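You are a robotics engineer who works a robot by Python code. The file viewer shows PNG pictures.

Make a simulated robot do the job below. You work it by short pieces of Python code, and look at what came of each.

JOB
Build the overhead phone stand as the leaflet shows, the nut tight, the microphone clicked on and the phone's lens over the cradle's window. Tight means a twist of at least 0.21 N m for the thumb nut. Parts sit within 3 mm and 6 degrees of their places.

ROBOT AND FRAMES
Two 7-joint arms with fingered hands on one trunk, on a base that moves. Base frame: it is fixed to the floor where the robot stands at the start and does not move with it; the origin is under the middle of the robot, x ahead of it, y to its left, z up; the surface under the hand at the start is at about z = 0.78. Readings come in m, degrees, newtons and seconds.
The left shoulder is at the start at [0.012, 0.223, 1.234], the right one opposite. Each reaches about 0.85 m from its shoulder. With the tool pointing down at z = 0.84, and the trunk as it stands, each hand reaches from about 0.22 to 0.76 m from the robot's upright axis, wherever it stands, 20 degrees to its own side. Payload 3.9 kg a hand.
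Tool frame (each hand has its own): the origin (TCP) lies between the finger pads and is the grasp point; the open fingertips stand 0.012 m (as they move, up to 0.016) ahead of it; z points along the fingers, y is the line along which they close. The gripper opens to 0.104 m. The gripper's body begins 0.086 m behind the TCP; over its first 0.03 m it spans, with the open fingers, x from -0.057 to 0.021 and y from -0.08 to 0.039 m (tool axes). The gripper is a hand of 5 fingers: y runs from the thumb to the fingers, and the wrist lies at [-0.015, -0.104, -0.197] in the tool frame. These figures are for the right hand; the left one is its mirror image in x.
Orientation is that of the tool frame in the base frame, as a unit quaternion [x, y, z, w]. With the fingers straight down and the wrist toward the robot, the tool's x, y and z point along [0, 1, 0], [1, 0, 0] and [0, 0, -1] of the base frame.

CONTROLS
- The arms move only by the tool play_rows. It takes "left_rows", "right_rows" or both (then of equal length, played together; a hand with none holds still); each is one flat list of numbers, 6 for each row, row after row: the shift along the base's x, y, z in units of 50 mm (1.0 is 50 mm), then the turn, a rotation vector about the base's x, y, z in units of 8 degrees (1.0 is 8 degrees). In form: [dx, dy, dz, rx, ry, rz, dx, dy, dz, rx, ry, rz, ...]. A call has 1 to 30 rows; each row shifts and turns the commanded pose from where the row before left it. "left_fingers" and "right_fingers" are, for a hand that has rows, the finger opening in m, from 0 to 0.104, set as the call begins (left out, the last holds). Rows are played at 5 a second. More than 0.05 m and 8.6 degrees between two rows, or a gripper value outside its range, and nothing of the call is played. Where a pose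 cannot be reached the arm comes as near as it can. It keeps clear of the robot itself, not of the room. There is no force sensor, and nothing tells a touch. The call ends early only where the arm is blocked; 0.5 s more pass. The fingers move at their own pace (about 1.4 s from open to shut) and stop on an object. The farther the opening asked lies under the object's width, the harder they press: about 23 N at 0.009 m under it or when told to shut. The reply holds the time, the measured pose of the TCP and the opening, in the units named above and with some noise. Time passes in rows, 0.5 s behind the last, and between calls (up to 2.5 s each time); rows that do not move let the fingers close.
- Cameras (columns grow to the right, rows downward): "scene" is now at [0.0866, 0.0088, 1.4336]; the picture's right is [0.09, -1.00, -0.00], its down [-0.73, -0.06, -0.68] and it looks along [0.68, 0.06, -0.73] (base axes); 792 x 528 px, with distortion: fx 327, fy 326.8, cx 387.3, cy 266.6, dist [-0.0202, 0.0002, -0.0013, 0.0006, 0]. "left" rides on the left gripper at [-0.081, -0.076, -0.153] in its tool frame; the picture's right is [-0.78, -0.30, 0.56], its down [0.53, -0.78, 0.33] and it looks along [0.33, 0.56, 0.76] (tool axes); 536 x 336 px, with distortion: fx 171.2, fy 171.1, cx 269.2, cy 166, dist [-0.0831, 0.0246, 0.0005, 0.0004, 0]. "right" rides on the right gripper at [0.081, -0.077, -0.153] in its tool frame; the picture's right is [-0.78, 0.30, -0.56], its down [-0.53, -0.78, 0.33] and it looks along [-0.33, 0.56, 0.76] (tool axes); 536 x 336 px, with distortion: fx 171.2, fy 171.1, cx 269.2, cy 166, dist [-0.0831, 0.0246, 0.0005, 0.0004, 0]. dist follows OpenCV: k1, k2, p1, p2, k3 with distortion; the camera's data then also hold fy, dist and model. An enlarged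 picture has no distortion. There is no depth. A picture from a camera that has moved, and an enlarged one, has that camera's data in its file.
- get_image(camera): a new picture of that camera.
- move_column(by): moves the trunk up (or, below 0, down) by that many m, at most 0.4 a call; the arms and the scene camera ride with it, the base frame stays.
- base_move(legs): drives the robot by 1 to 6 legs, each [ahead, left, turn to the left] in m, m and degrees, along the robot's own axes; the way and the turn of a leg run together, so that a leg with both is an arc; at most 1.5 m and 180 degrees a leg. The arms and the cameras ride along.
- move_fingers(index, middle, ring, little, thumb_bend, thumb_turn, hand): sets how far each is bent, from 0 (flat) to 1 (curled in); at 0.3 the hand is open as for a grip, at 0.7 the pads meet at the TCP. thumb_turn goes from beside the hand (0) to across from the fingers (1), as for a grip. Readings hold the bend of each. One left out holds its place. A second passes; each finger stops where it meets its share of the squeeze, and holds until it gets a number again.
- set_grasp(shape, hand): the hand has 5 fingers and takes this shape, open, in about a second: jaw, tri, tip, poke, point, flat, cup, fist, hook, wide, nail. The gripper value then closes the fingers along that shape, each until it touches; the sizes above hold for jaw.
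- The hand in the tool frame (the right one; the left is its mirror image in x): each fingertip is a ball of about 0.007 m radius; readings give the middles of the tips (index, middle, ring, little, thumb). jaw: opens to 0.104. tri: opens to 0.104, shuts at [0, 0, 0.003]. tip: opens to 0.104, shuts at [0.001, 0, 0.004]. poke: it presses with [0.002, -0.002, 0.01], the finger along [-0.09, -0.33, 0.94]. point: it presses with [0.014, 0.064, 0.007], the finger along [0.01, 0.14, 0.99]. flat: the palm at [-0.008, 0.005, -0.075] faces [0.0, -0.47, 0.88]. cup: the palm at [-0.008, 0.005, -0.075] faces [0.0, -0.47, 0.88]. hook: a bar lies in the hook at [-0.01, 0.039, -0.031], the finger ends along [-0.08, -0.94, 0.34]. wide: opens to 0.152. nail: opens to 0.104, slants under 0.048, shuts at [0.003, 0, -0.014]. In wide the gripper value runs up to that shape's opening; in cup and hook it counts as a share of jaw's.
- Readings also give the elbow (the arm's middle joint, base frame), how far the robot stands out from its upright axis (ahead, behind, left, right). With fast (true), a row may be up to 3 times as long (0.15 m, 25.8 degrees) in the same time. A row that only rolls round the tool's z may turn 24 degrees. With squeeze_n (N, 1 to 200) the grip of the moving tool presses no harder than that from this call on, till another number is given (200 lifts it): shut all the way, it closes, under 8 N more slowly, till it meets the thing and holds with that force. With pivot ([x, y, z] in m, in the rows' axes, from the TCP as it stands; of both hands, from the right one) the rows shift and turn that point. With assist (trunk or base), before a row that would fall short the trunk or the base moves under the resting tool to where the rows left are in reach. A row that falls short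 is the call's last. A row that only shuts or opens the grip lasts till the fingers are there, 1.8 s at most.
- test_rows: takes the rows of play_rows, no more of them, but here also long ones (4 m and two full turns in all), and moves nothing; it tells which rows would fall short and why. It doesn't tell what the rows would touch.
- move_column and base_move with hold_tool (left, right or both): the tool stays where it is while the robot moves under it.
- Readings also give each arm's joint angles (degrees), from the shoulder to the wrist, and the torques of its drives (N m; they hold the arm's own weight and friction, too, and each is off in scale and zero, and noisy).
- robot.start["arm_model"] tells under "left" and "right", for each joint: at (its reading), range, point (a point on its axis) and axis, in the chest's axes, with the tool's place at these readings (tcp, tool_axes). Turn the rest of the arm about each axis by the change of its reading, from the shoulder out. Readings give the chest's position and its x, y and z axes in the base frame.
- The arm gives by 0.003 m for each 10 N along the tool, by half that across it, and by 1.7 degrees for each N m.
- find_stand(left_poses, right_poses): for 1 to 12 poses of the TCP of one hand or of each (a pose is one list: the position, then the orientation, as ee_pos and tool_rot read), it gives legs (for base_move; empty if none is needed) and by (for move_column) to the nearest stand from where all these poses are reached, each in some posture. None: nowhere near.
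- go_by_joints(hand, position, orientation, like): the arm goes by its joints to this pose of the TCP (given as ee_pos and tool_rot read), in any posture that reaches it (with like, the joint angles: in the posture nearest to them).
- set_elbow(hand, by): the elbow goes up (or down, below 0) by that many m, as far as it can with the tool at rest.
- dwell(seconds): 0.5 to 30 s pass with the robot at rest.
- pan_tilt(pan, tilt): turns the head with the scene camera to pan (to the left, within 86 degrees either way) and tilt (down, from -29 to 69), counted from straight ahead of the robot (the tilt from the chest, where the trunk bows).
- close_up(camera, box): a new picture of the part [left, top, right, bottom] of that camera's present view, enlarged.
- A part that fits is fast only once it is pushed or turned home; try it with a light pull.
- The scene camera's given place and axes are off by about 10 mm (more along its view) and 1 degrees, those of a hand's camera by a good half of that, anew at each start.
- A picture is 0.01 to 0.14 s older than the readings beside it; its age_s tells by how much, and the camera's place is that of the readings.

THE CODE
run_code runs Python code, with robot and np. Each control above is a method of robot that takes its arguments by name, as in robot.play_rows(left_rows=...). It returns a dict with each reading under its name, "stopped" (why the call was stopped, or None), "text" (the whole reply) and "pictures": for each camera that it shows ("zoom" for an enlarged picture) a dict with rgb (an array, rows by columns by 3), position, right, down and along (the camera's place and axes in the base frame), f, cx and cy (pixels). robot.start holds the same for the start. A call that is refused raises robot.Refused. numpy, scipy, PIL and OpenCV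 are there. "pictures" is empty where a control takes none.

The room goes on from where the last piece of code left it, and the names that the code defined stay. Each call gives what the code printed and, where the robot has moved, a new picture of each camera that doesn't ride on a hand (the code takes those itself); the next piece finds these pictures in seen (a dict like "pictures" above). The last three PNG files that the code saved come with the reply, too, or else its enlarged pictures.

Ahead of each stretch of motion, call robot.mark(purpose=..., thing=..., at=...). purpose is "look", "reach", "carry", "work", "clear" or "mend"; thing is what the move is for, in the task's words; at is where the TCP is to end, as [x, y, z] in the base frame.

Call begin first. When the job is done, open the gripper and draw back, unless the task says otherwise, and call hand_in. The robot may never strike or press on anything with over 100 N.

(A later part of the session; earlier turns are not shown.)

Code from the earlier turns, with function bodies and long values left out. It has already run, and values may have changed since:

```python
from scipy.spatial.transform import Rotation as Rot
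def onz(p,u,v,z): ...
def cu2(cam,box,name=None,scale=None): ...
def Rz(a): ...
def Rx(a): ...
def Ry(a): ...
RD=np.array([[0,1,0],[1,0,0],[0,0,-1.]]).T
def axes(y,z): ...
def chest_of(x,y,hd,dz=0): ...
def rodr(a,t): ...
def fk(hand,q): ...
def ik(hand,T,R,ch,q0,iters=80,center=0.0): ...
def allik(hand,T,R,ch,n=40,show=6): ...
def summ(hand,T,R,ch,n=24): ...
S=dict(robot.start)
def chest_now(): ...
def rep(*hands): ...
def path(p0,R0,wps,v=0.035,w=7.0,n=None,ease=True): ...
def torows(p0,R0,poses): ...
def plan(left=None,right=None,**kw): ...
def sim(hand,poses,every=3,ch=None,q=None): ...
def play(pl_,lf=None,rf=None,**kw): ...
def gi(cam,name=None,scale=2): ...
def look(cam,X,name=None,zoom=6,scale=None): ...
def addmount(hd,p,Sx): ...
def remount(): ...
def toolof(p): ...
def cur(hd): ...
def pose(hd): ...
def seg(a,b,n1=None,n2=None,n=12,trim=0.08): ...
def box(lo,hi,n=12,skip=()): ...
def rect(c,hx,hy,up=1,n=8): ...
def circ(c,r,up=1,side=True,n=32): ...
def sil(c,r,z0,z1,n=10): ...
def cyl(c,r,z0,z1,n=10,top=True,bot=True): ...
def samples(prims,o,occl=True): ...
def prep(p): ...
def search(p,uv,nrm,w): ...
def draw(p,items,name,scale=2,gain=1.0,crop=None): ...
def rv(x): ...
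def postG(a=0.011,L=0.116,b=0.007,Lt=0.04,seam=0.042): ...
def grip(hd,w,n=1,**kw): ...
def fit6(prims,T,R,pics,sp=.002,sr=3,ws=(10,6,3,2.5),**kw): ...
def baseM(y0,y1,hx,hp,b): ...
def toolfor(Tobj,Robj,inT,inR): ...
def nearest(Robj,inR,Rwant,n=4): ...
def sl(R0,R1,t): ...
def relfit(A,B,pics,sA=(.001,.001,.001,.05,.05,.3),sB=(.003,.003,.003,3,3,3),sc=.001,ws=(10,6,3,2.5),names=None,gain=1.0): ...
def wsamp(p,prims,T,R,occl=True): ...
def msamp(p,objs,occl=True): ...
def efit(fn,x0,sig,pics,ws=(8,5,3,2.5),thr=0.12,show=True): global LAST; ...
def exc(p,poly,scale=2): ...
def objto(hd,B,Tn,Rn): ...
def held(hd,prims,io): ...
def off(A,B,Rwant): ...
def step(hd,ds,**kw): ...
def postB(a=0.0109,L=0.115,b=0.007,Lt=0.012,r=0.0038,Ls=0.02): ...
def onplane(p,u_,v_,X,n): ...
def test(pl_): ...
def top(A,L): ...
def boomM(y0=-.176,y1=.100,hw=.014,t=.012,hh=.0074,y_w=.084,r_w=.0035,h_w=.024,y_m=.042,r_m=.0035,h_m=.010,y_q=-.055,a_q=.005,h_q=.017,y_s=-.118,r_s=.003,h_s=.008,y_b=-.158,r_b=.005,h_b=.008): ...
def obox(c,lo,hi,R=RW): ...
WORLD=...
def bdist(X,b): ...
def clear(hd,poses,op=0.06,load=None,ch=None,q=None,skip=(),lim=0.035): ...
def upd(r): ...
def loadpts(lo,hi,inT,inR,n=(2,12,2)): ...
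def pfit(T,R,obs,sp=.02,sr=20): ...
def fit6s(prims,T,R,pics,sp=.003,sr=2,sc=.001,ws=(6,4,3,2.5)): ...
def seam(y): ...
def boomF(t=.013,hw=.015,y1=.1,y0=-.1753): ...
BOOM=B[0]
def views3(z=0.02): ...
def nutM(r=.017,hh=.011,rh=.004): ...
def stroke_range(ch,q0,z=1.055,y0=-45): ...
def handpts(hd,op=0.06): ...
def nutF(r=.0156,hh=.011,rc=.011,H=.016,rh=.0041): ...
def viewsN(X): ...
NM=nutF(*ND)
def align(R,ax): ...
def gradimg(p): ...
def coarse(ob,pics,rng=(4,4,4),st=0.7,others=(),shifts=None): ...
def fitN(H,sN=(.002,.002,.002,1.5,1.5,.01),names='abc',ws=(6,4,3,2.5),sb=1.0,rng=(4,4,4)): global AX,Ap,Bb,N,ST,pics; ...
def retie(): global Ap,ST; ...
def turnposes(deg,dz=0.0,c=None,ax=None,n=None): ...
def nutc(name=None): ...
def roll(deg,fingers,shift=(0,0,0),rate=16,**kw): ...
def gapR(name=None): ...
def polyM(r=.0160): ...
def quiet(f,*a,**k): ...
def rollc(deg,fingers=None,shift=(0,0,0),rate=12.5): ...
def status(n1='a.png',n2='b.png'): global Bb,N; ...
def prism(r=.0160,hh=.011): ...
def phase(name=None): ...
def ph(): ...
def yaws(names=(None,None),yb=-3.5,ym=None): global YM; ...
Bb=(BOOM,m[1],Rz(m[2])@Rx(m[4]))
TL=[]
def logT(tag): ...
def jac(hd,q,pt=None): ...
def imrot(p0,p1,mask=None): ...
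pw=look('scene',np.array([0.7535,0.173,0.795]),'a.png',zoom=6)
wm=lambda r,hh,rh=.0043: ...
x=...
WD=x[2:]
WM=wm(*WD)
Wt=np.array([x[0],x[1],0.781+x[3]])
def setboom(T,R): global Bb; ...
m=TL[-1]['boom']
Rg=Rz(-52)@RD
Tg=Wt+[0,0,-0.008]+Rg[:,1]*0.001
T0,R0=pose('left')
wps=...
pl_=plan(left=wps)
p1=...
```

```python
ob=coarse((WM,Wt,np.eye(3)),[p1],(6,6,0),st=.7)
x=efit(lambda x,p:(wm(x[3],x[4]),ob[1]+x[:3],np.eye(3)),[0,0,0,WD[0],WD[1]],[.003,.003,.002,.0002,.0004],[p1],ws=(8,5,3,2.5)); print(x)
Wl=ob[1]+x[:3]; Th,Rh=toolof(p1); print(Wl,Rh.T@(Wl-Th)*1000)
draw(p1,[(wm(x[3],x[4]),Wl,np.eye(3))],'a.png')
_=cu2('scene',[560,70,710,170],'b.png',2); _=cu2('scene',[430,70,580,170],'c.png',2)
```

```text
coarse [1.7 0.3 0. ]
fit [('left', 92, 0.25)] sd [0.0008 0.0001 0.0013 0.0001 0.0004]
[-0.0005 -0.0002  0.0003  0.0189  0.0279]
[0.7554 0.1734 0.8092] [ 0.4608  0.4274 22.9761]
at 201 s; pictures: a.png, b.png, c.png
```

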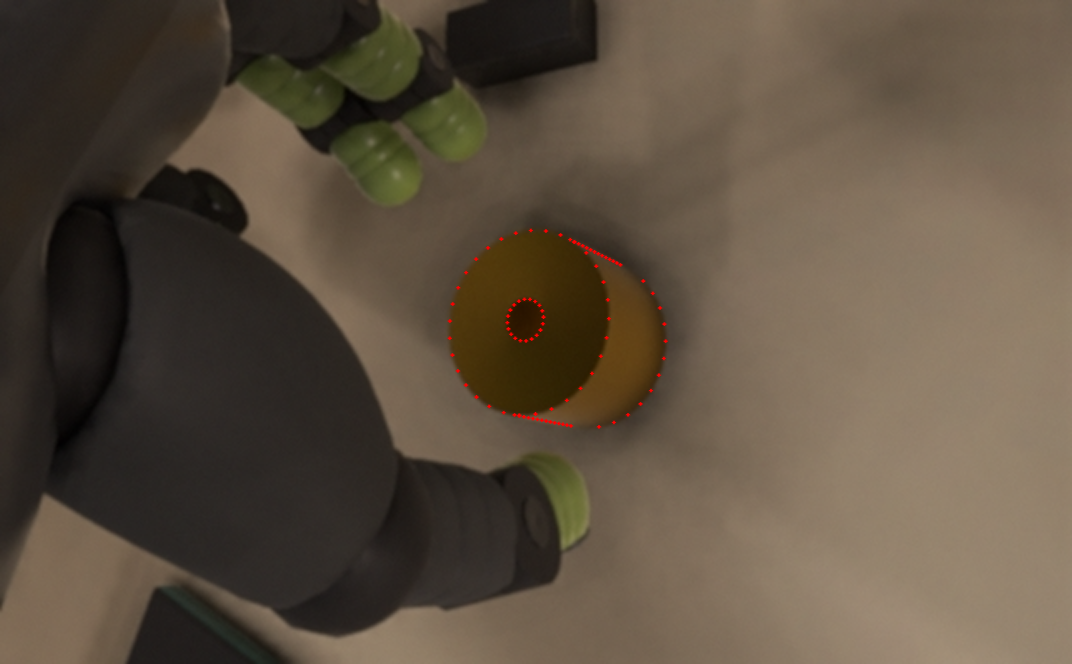

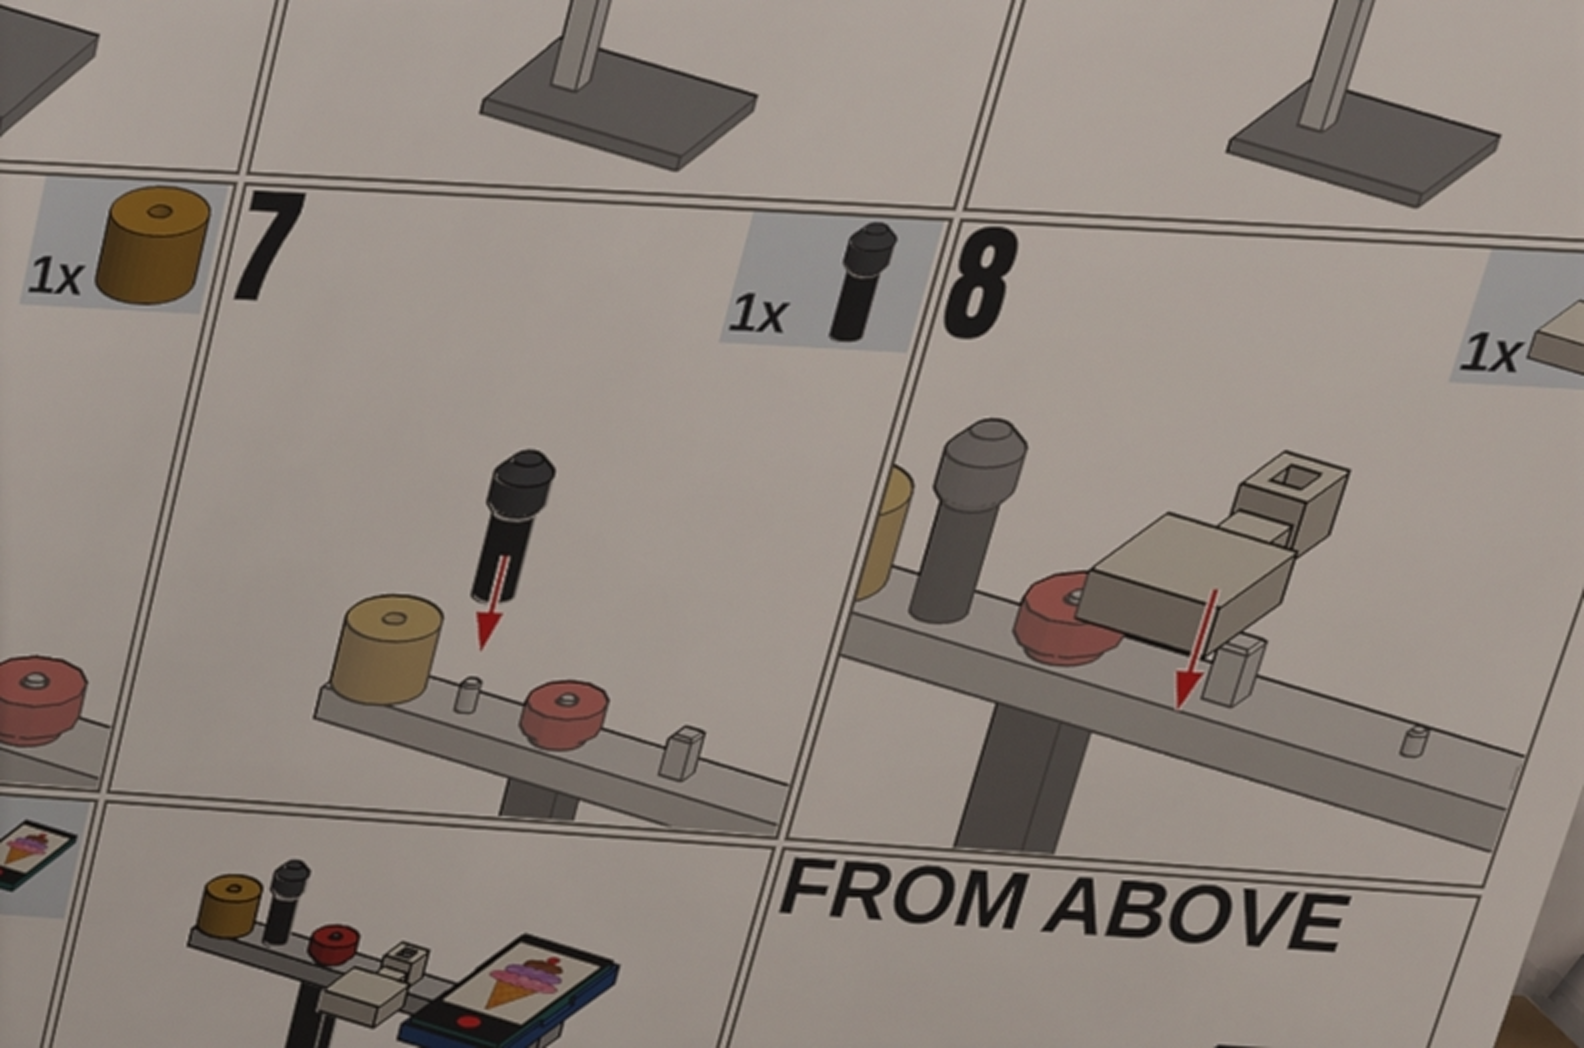

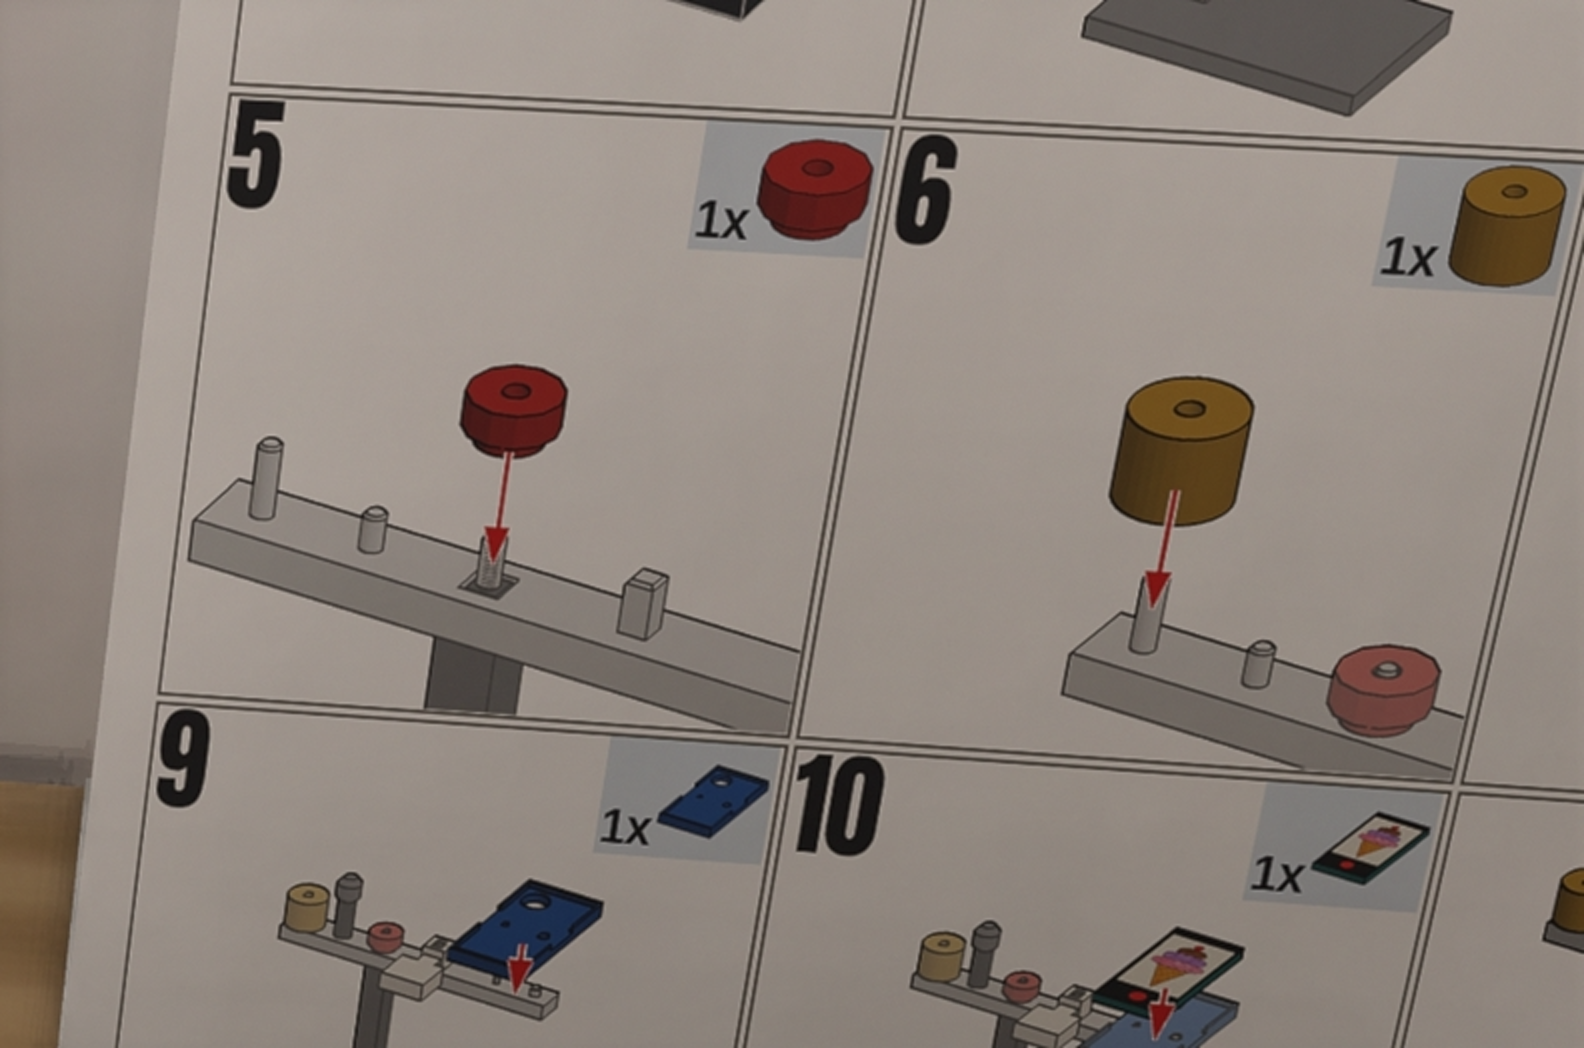

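```python
d=(Wl-Th)*1000+Rh[:,1]*0.7
step('left',[(d[0],d[1],-17),(0,0,-13)]); grip('left',0.0); rep('left')
robot.mark(purpose='carry',thing='weight',at=[0.594,0.139,1.062])
step('left',[(0,0,8),(-3,6,16)]); rep('left'); print(S['left_fingertips'])
Th,Rh=pose('left'); W=(WM,Th+Rh@np.array([0,0,-.007]),np.eye(3))
p1=look('left',W[1],None,zoom=3.5); p2=look('scene',W[1],None,zoom=6)
W=coarse(W,[p1],(3,3,3),st=.7)
ids={id(p2):1}
fn=lambda x,p:(WM,W[1]+x[:3]+(x[5:8] if id(p) in ids else 0),rv([x[3],x[4],0]))
x=efit(fn,np.zeros(8),[.002,.002,.002,3,3,.002,.002,.002],[p1,p2],ws=(10,6,3,2.5)); print(x)
draw(p1,[fn(x,p1)],'a.png',gain=1.2); draw(p2,[fn(x,p2)],'b.png',scale=1,gain=1.3)
W=fn(x,p1); Th,Rh=toolof(p1); ioW=(Rh.T@(W[1]-Th),Rh.T@W[2]); print(ioW[0]*1000,W[2][:,2],Rh[:,2])
```

```text
left [0.7558 0.1714 0.8024] y [ 0.615 -0.788  0.   ] z [-0.002 -0.002 -1.   ] open 0.0262 q [67.2, 9.0, -92.6, 52.0, 81.4, -34.5, -9.9] elb [0.4911, 0.4582, 1.1019]
t 204.3 stopped None base [0.1759, 0.2024, 0.1] out [0.641, 0.337, 0.323, 0.397]
left [0.754  0.1782 0.8236] y [ 0.616 -0.788  0.001] z [ 0.    -0.001 -1.   ] open 0.026 q [70.2, 11.9, -94.4, 57.7, 80.7, -35.4, -5.5] elb [0.4941, 0.473, 1.119]
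t 205.4 stopped None base [0.1759, 0.2024, 0.1] out [0.638, 0.336, 0.341, 0.397]
[[-0.0093, 0.0198, 0.0044], [0.0091, 0.02, 0.0043], [0.0251, -0.0051, -0.0654], [0.037, -0.0065, -0.0712], [0.0002, -0.0244, 0.0031]]
coarse [-0.2  0.5 -0.9]
fit [('left', 83, 0.25), ('scene', 62, 0.35)] sd [0.0004 0.0001 0.0005 0.4235 0.4019 0.0012 0.0002 0.0015]
[-0.0007  0.0003  0.001  -0.3277  0.0076 -0.0009 -0.0002 -0.0006]
[-0.1739 -1.191  -7.1221] [0.0001 0.0057 1.    ] [ 0.0002 -0.0009 -1.    ]
at 205 s; pictures: scene, a.png, b.png
```

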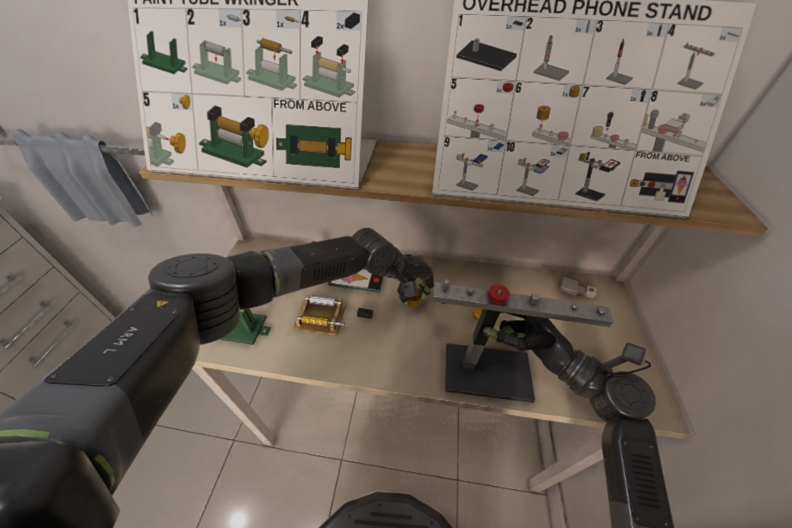

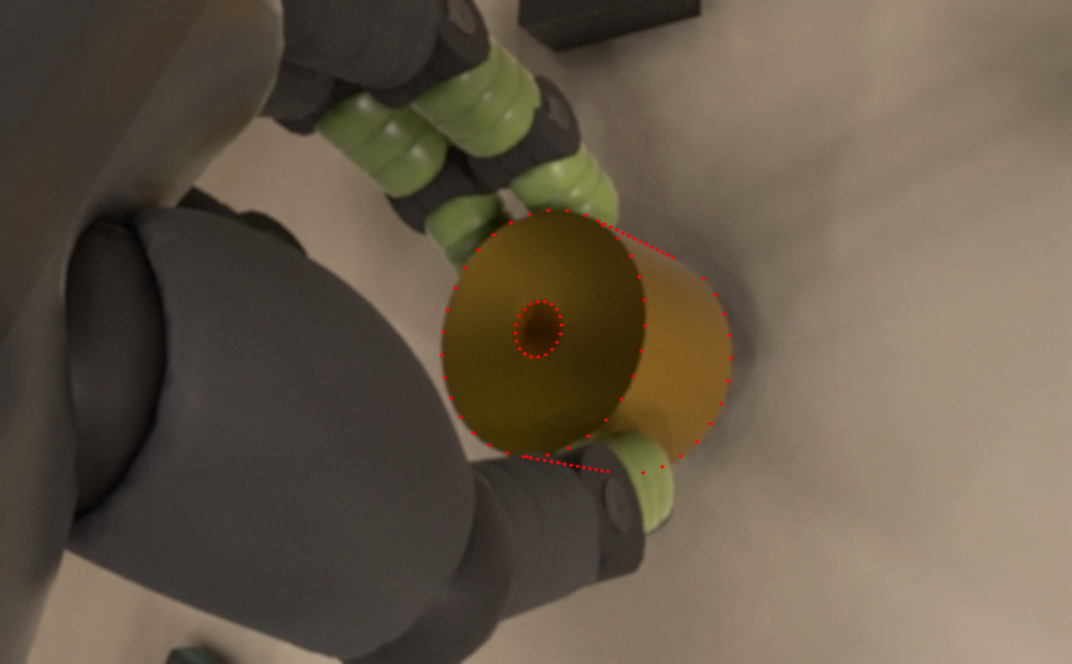

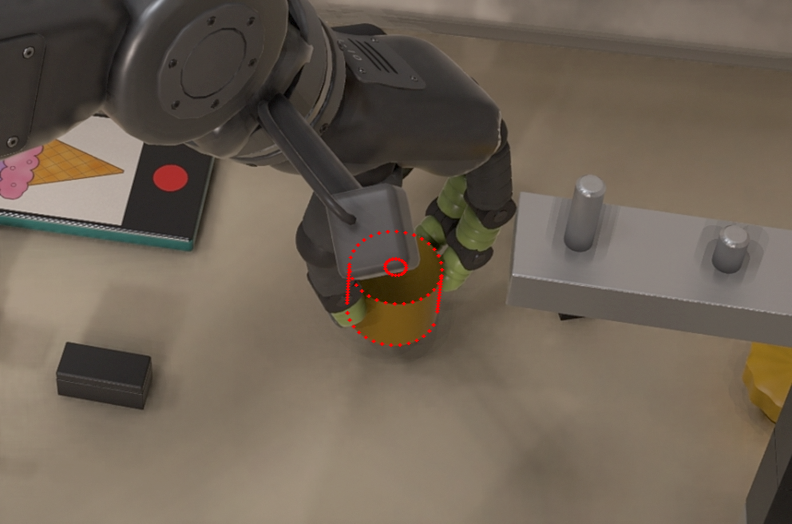

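```python
def fitboom(pics=None,names=None,sr=(1,1,1.5),sp=.002,extra=()):
    pics=pics or [look('scene',Bb[1]+[0,-0.035,0],None,zoom=3.6)]
    x=efit(lambda x,p:[(BOOM,Bb[1]+x[:3],rv(x[3:6])@Bb[2])]+[(e[0],e[1]+x[:3],e[2]) for e in extra],np.zeros(6),np.r_[sp,sp,.0005,sr],pics,ws=(12,8,4,2.5),show=False)
    T,R=Bb[1]+x[:3],rv(x[3:6])@Bb[2]; setboom(T,R)
    print('boom',T,'yaw %.2f'%np.degrees(np.arctan2(R[1,0],R[0,0])),'up',R[:,2],LAST)
    if names:
        for p,nm in zip(pics,names): draw(p,[Bb],nm,scale=2,gain=1.3)
fitboom(names=['a.png'])
print([q for q in BOOM if q[0]!='seg'])
pinW=Bb[1]+Bb[2]@[0,.083,0]; up=Bb[2][:,2]; print(pinW)
Rw=align(Rz(-72)@RD,-up) if False else None
```

```text
boom [0.5886 0.0558 1.039 ] yaw -5.77 up [-0.0089 -0.0109  0.9999] [('scene', 286, 0.26)]
[('solid', array([-0.015 , -0.175 , -0.0135]), array([0.015 , 0.0999, 0.    ])), ('sil', array([0.    , 0.0831, 0.    ]), np.float64(0.00413849130874074), 0.002, np.float64(0.022821288404049105), 8), ('circ', array([0.    , 0.0831, 0.0238]), np.float64(0.003310793046992592), 1, False, 8), ('sil', array([0.   , 0.043, 0.   ]), np.float64(0.00415388407462084), 0.001, np.float64(0.009413609914578038), 5), ('circ', array([0.    , 0.043 , 0.0104]), np.float64(0.003323107259696672), 1, False, 8), ('solid', array([-0.005 , -0.0601,  0.    ]), array([ 0.005 , -0.05  ,  0.0168])), ('sil', array([ 0.    , -0.1182,  0.    ]), np.float64(0.0030327294313697564), 0, np.float64(0.005302656472564387), 4), ('circ', array([ 0.    , -0.1182,  0.0063]), np.float64(0.0024261835450958055), 1, False, 8), ('sil', array([ 0.    , -0.1583,  0.    ]), np.float64(0.00530007494049072), 0, np.float64(0.005581981181314409), 4), ('circ', array([ 0.    , -0.1583,  0.0066]), np.float64(0.004505063699417112), 1, False, 10)]
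[0.5969 0.1384 1.04  ]
at 205 s; pictures: a.png
```

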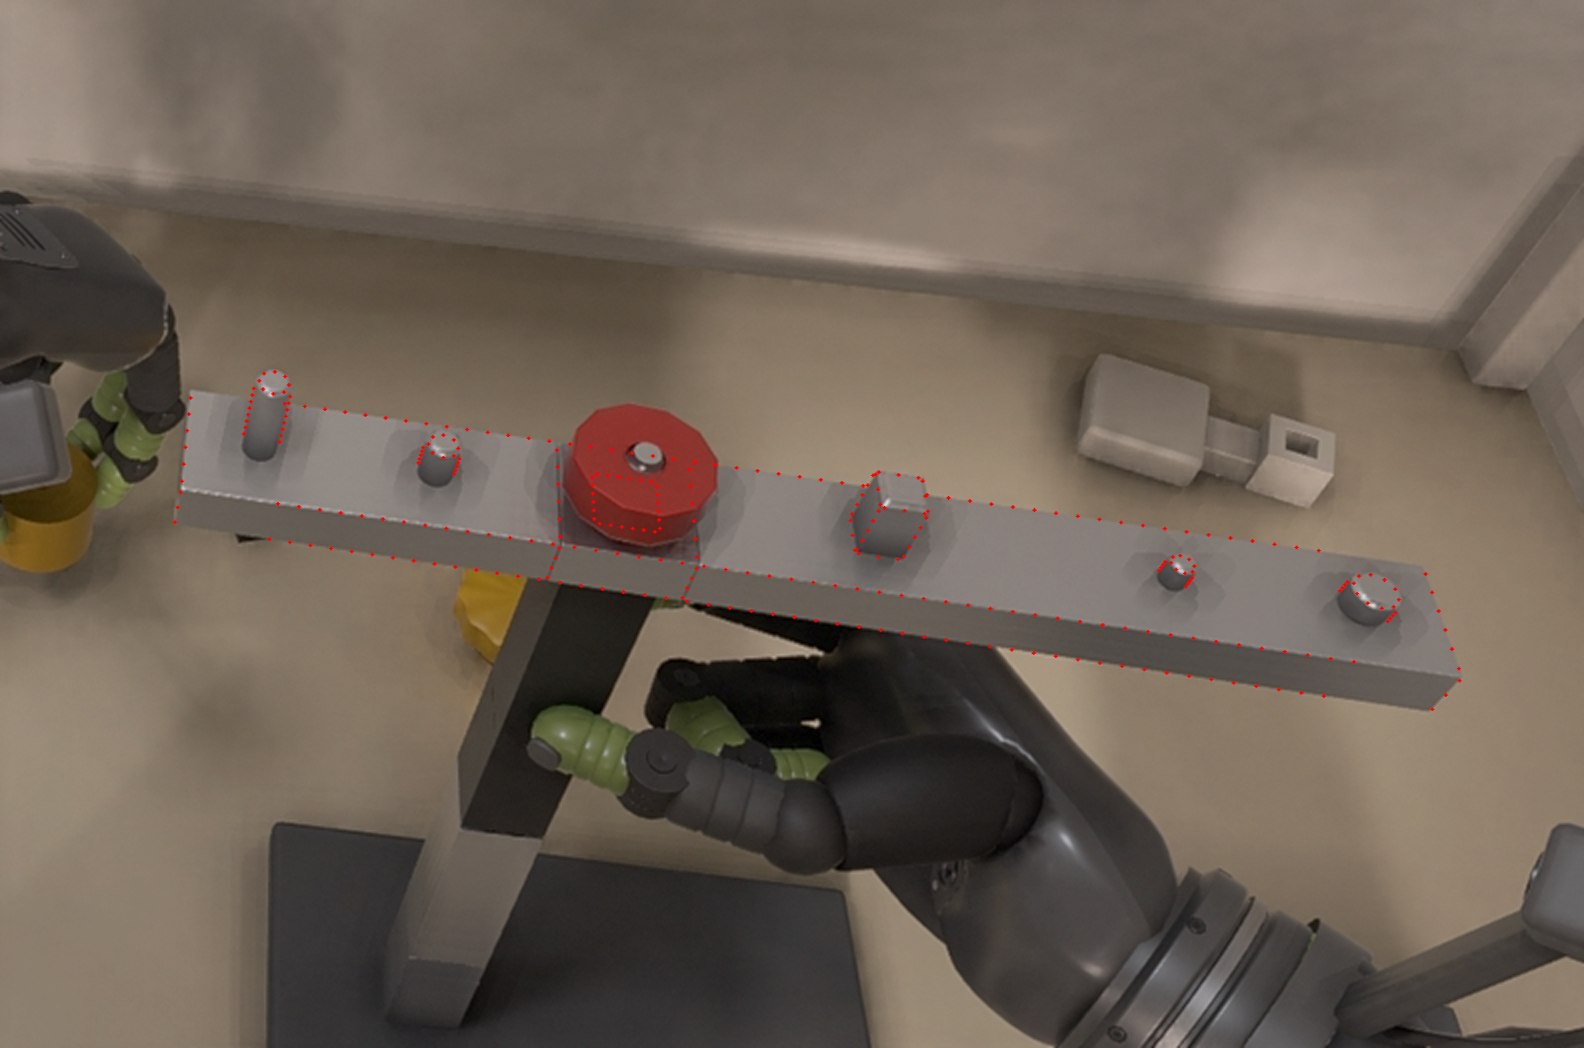

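```python
Rb2=Rz(2.3)@Bb[2]; pinW=Bb[1]+Rb2@[0,.0831,0]; up=Rb2[:,2]
Rwo=align(Rz(-20)@W[2],up); Tw,Rw=toolfor(pinW+up*(0.024+0.013+WD[1]),Rwo,*ioW); print(Tw,Rw)
T0,R0=pose('left')
wps=[(np.array([0.725,0.222,0.84]),R0),(np.array([0.65,0.262,0.895]),R0),(np.array([0.612,0.238,1.05]),sl(R0,Rw,.6)),(np.array([0.598,0.185,1.112]),Rw),(Tw,Rw)]
pl_=plan(left=wps,v=0.03); LW=loadpts([-.017,-.017,-.028],[.017,.017,0],*ioW,n=(3,3,2)); clear('left',pl_['left'],op=0.03,load=LW)
if test(pl_):
    rows=torows(*pose('left'),pl_['left']); n=len(rows)//6
    rr=[[0,0,0,0,0,(2.3/4/8 if 2<=i<6 else 0)] for i in range(n)]
    r=upd(robot.play_rows(left_rows=rows,right_rows=[float(a) for q in rr for a in q])); rep('left','right')
    Bb=(BOOM,Bb[1],Rb2); X=pinW+up*.03
    pics=[look('scene',X,'a.png',zoom=6),look('left',X,'b.png',zoom=3),look('right',X,'c.png',zoom=4)]
```

```text
[0.5937 0.1371 1.0977] [[ 0.951   0.3089  0.0104]
 [ 0.3088 -0.951   0.0156]
 [ 0.0147 -0.0117 -0.9998]]
left 17 rows; end q [ 98.  23. -87. 101.  92. -58.   8.] elbow [0.5  0.53 1.27] ikerr 0.0 | {'table/tip': (0.032, 0), 'table/thumbtip': (0.034, 0), 'table/load': (0.024, 0), 'pinW/tip': (0.026, 16), 'pinW/load': (0.013, 16), 'pinW/thumbtip': (0.027, 16), 'pinM/load': (0.031, 16)}
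in reach
left [0.5935 0.1367 1.0975] y [ 0.313 -0.95  -0.011] z [ 0.006  0.014 -1.   ] open 0.0261 q [96.4, 22.5, -86.0, 101.8, 90.6, -59.1, 9.2] elb [0.4987, 0.5315, 1.2645]
right [0.5907 0.0533 0.9664] y [ 1.    -0.024  0.003] z [0.024 1.    0.005] open 0.0122 q [-4.2, 13.7, 10.0, 103.1, 98.4, -58.7, 12.0] elb [0.1811, -0.1025, 0.9166]
t 209.2 stopped None base [0.1759, 0.2024, 0.1] out [0.481, 0.335, 0.388, 0.4]
at 209 s; pictures: scene, a.png, b.png, c.png
```

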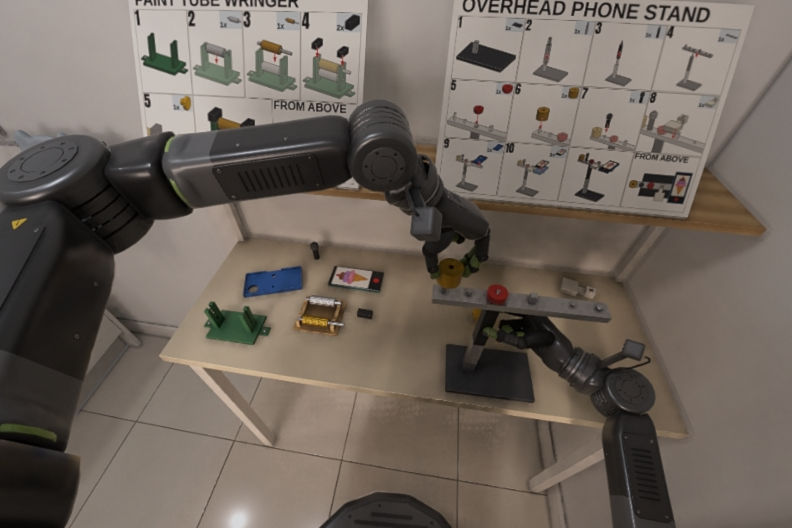

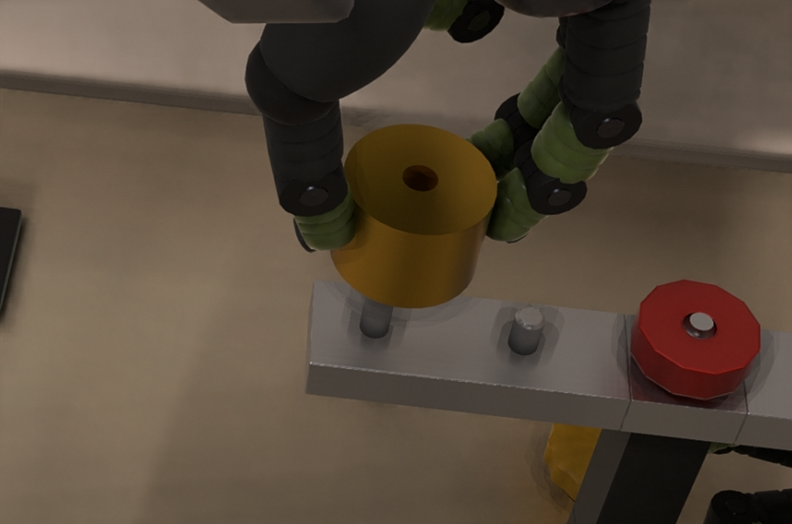

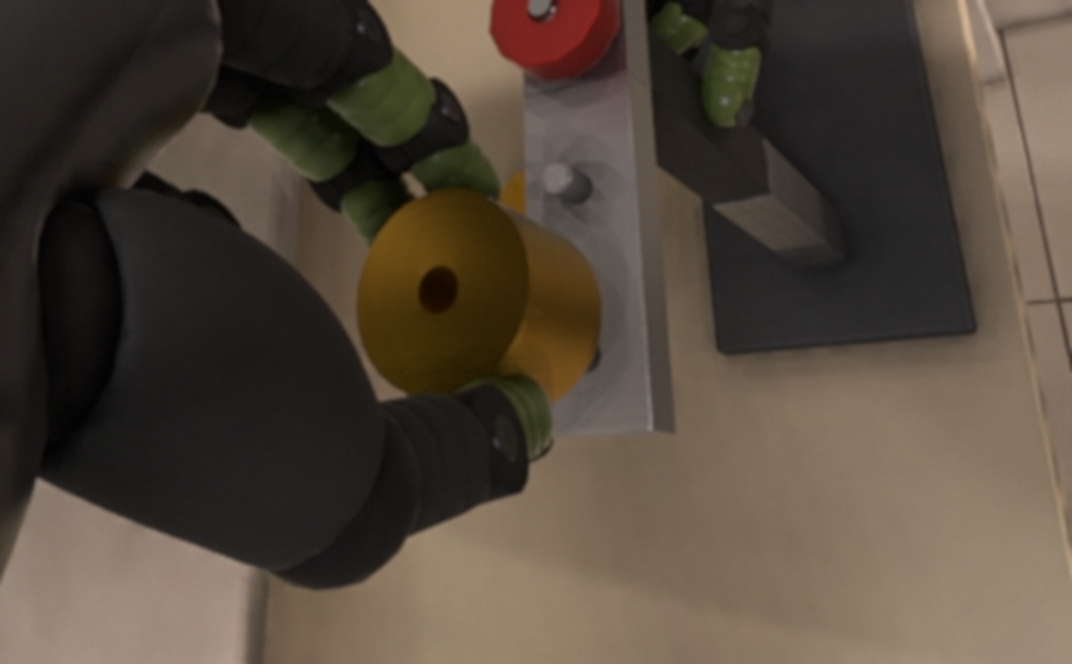

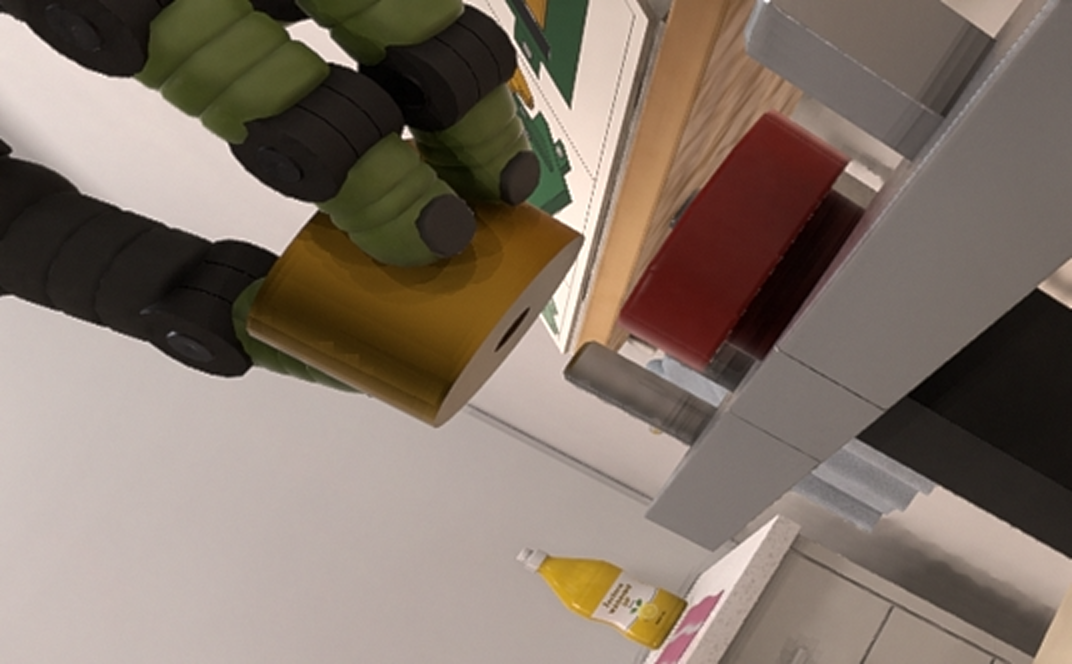

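```python
WM=wm(WD[0],WD[1])+circ([0,0,-WD[1]],.0045,-1,side=False,n=16)
def relB(H,pics,Xo,Xb,names='abc',sH=(.002,.002,.002,2,2,.01),sb=(.001,.001,.001,.4,.4,.7),rng=(3,3,3),ws=(8,5,3,2.5),extra=(),gain=1.2):
    """held object H against the boom; every picture has its own small shift. returns offset of Xo (object) from Xb (boom)"""
    global Bb
    ids={id(p):i for i,p in enumerate(pics)}; n=len(pics); sh=[]
    ex=lambda T,R:[(e[0],T+R@e[1],R@e[2]) for e in extra]
    for p in pics:
        xs=efit(lambda x,p:[(BOOM,Bb[1]+x,Bb[2])]+ex(Bb[1]+x,Bb[2]),np.zeros(3),[.0015]*3,[p],ws=(12,7,3),show=False); sh.append(xs)
    if rng: H=coarse(H,pics,rng,shifts=sh)
    def fn(x,p):
        s_=x[12+3*ids[id(p)]:15+3*ids[id(p)]]+sh[ids[id(p)]] if p is not None else 0
        T,R=Bb[1]+x[:3]+s_,rv(x[3:6])@Bb[2]
        return [(BOOM,T,R),(H[0],H[1]+x[6:9]+s_,rv(x[9:12])@H[2])]+ex(T,R)
    x=efit(fn,np.zeros(12+3*n),np.r_[sb,sH,[.001]*3*n],pics,ws=ws,show=False); print(LAST,'shifts',(np.array(sh)*1000+x[12:].reshape(-1,3)*1000).round(1).tolist())
    for p,nm in zip(pics,names): draw(p,fn(x,p),nm+'.png',scale=2 if p['cam']!='scene' else 1,gain=gain)
    b,H=fn(x,None)[:2]; setboom(b[1],b[2]); o=b[2].T@(H[1]+H[2]@np.array(Xo)-b[1])-np.array(Xb)
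    print('boom',b[1],'yaw %.2f'%np.degrees(np.arctan2(b[2][1,0],b[2][0,0])),'up',b[2][:,2]); print('offset (boom axes) mm',(o*1000).round(2),'obj up in boom',(b[2].T@H[2][:,2]).round(4))
    return H,o*1000
NUTX=(NM,np.array([0,0,.0163]),np.eye(3))
W,o=relB(held('left',WM,ioW),pics,[0,0,-WD[1]],[0,.0831,.0238],extra=[NUTX])
```

```text
coarse [-0.9 -2.3 -3. ]
[('scene', 281, 0.47), ('left', 244, 0.38), ('right', 271, 0.36)] shifts [[-0.4, 1.0, 1.9], [1.3, 1.4, 2.5], [-2.0, 0.3, 1.1]]
boom [0.5882 0.0568 1.0395] yaw -3.82 up [-0.0096 -0.0043  0.9999]
offset (boom axes) mm [-1.56 -3.16 10.41] obj up in boom [ 0.0058 -0.0128  0.9999]
at 209 s; pictures: a.png, b.png, c.png
```

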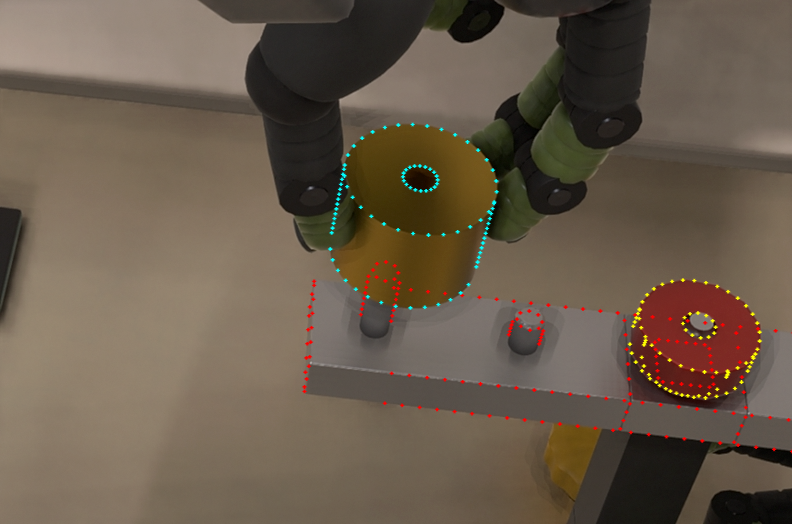

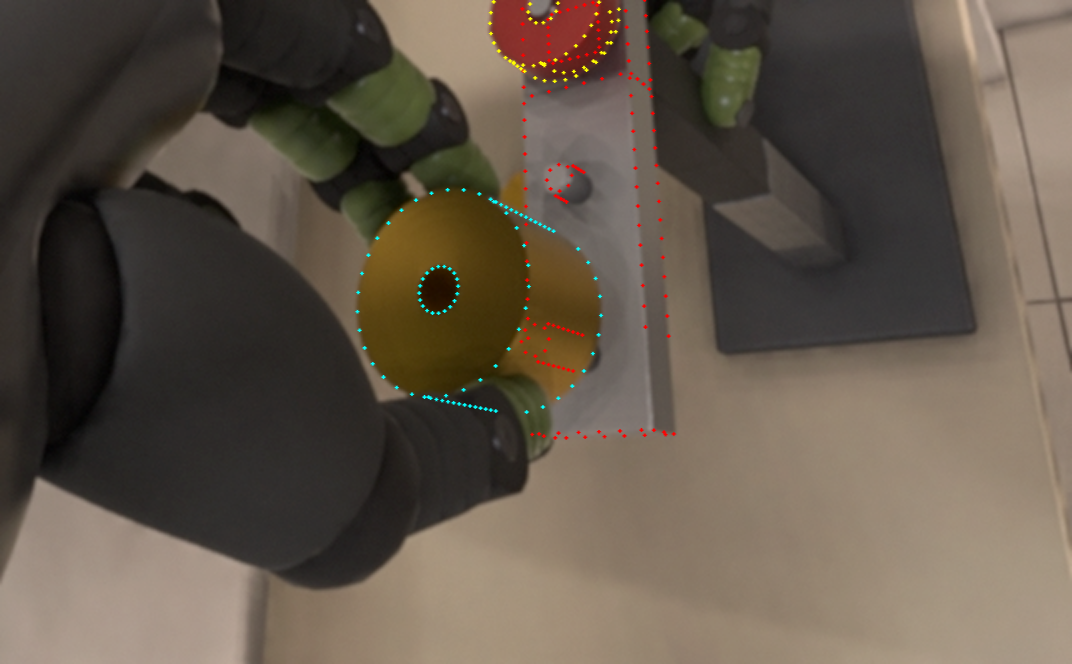

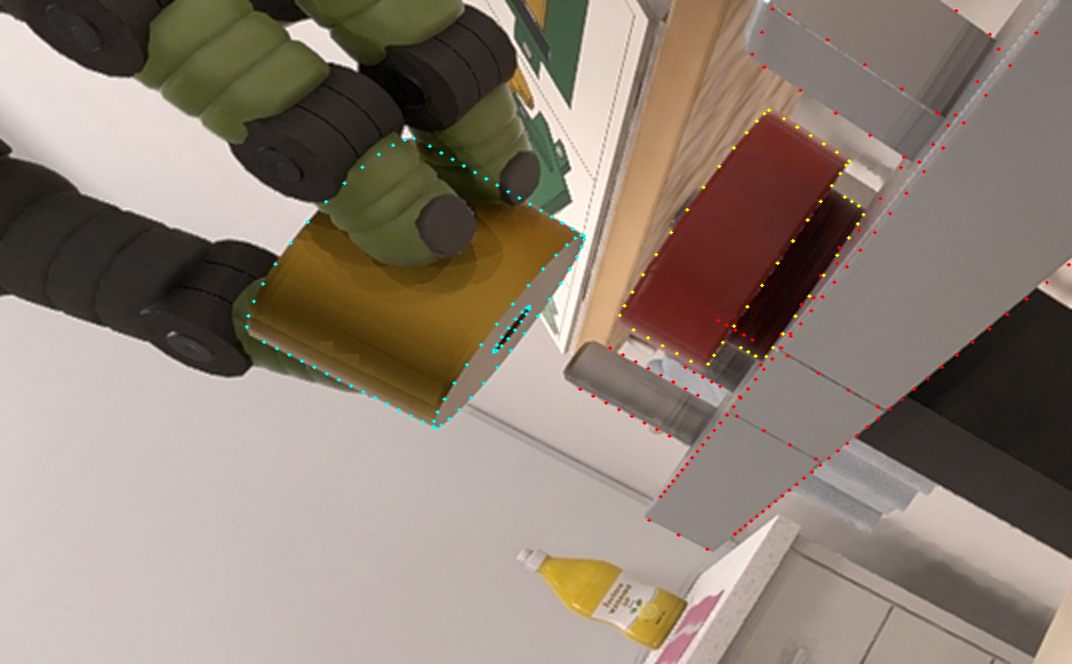

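```python
def corr(hd,H,o,Xo,gap,yaw=None,tilt=True,n=2):
    """move so that point Xo of the held object is over its place, gap mm above it"""
    Rn=align(H[2],Bb[2][:,2]) if tilt else H[2]
    if yaw is not None: Rn=Bb[2]@Rz(yaw)
    dR=Rn@H[2].T; Th,Rh=pose(hd); Xw=H[1]+H[2]@np.array(Xo); tgt=Xw-Bb[2]@np.array([o[0],o[1],o[2]-gap])/1000
    Tn=tgt-dR@(Xw-Th); d=(Tn-Th)*1000; w=np.degrees(Rot.from_matrix(dR).as_rotvec()); print('move',d.round(2),w.round(2))
    a=[.75,.25] if n==2 else np.ones(n)/n
    step(hd,[(d[0]*k,d[1]*k,d[2]/n,*(w*k)) for k in a])
    return (H[0],tgt-Rn@np.array(Xo),Rn)
W=corr('left',W,o,[0,0,-WD[1]],3.0); X=pinW+up*.025
pics=[look('scene',X,None,zoom=6),look('left',X,None,zoom=3),look('right',X,None,zoom=4)]
W,o=relB(W,pics,[0,0,-WD[1]],[0,.0831,.0238],extra=[NUTX])
```

```text
move [ 1.72  3.38 -7.37] [-0.76 -0.28 -0.01]
coarse [ 0.5  0.5 -0.9]
[('scene', 274, 0.48), ('left', 226, 0.4), ('right', 263, 0.35)] shifts [[0.8, 0.9, 1.4], [2.8, 0.5, 1.6], [0.4, 1.2, -0.3]]
boom [0.5883 0.0571 1.04  ] yaw -2.94 up [-0.0068 -0.0009  1.    ]
offset (boom axes) mm [0.52 0.35 2.61] obj up in boom [-0.005  -0.0087  0.9999]
at 210 s; pictures: scene, a.png, b.png, c.png
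```

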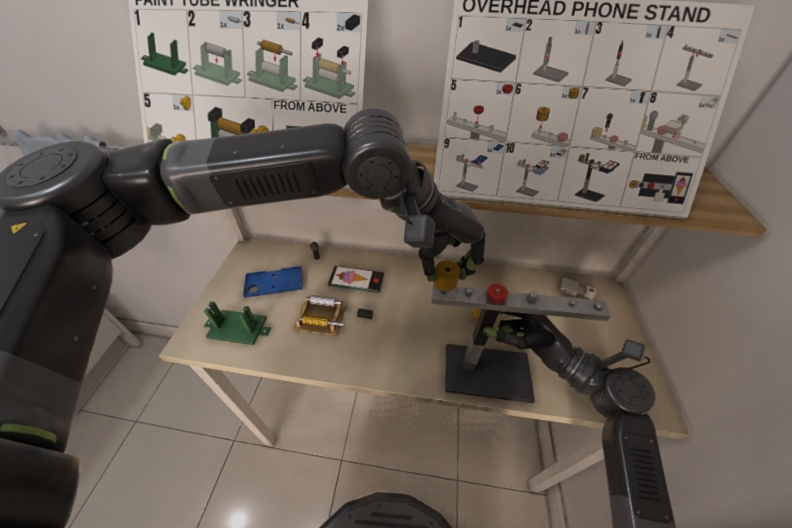

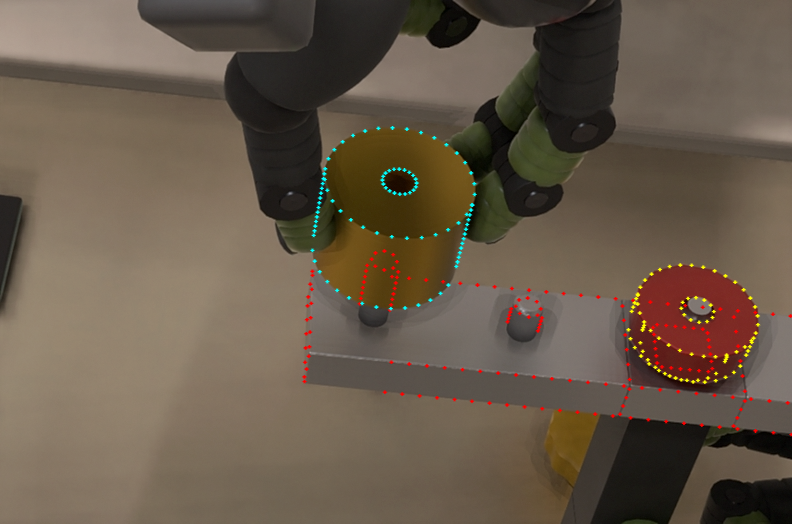

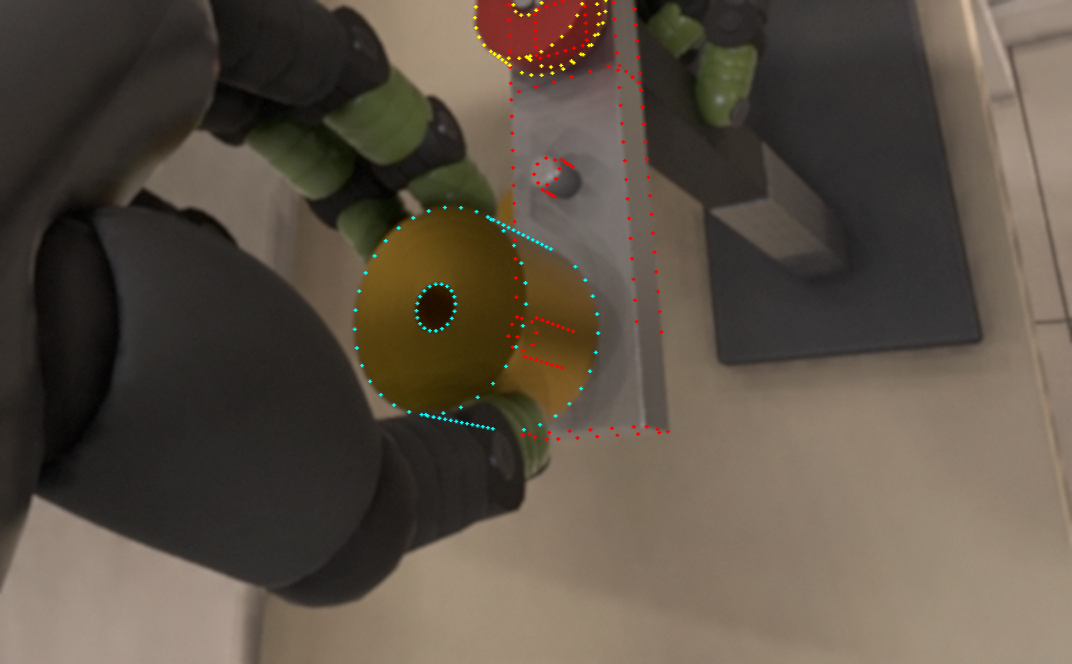

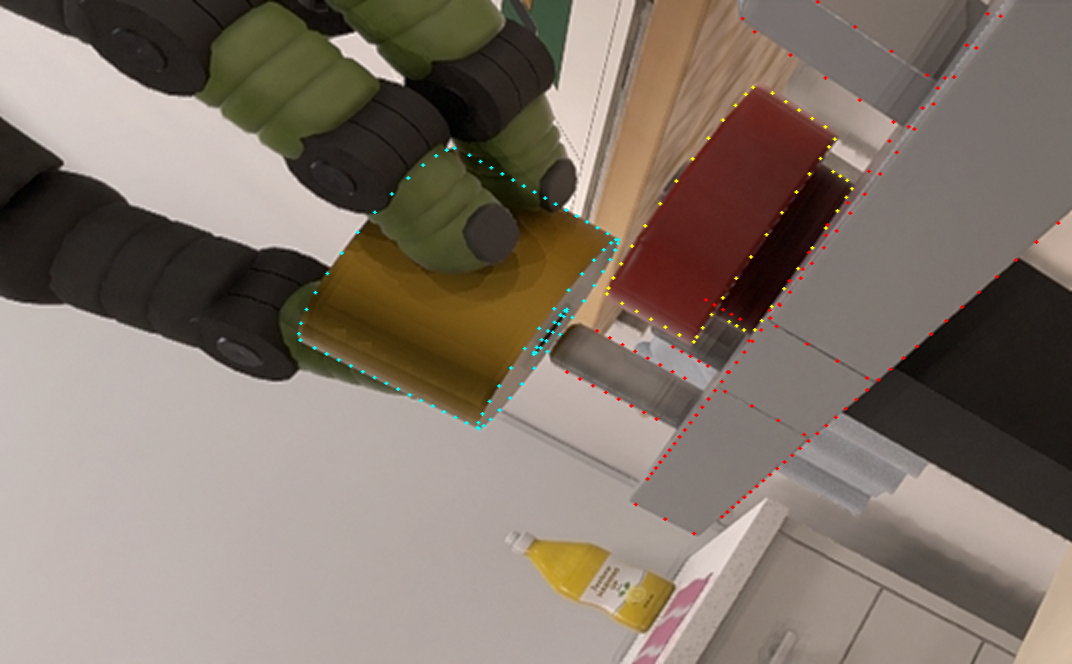

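```python
step('left',[(-0.4,-0.3,-2.5),(0,0,-2.5),(0,0,-2.5)]); W=(WM,W[1]+[-.0004,-.0003,-.0075],W[2]); X=pinW+up*.02
pics=[look('scene',X,None,zoom=6),look('left',X,None,zoom=3),look('right',X,None,zoom=4)]
W,o=relB(W,pics,[0,0,-WD[1]],[0,.0831,.0238],extra=[NUTX],rng=(2,2,4),names='abc'); print(S['left_joint torques'])
```

```text
coarse [ 0.1 -0.6  1.6]
[('scene', 270, 0.49), ('left', 206, 0.46), ('right', 247, 0.46)] shifts [[0.9, 0.6, 0.8], [2.2, -0.2, 1.8], [0.5, 1.1, -0.6]]
boom [0.5882 0.0573 1.0403] yaw -2.87 up [-0.0052 -0.0018  1.    ]
offset (boom axes) mm [ 0.05 -0.55 -3.49] obj up in boom [-0.0098 -0.0063  0.9999]
[16.97, -0.1, 8.5, -0.98, -0.07, 1.11, -0.09]
at 211 s; pictures: scene, a.png, b.png, c.png
```

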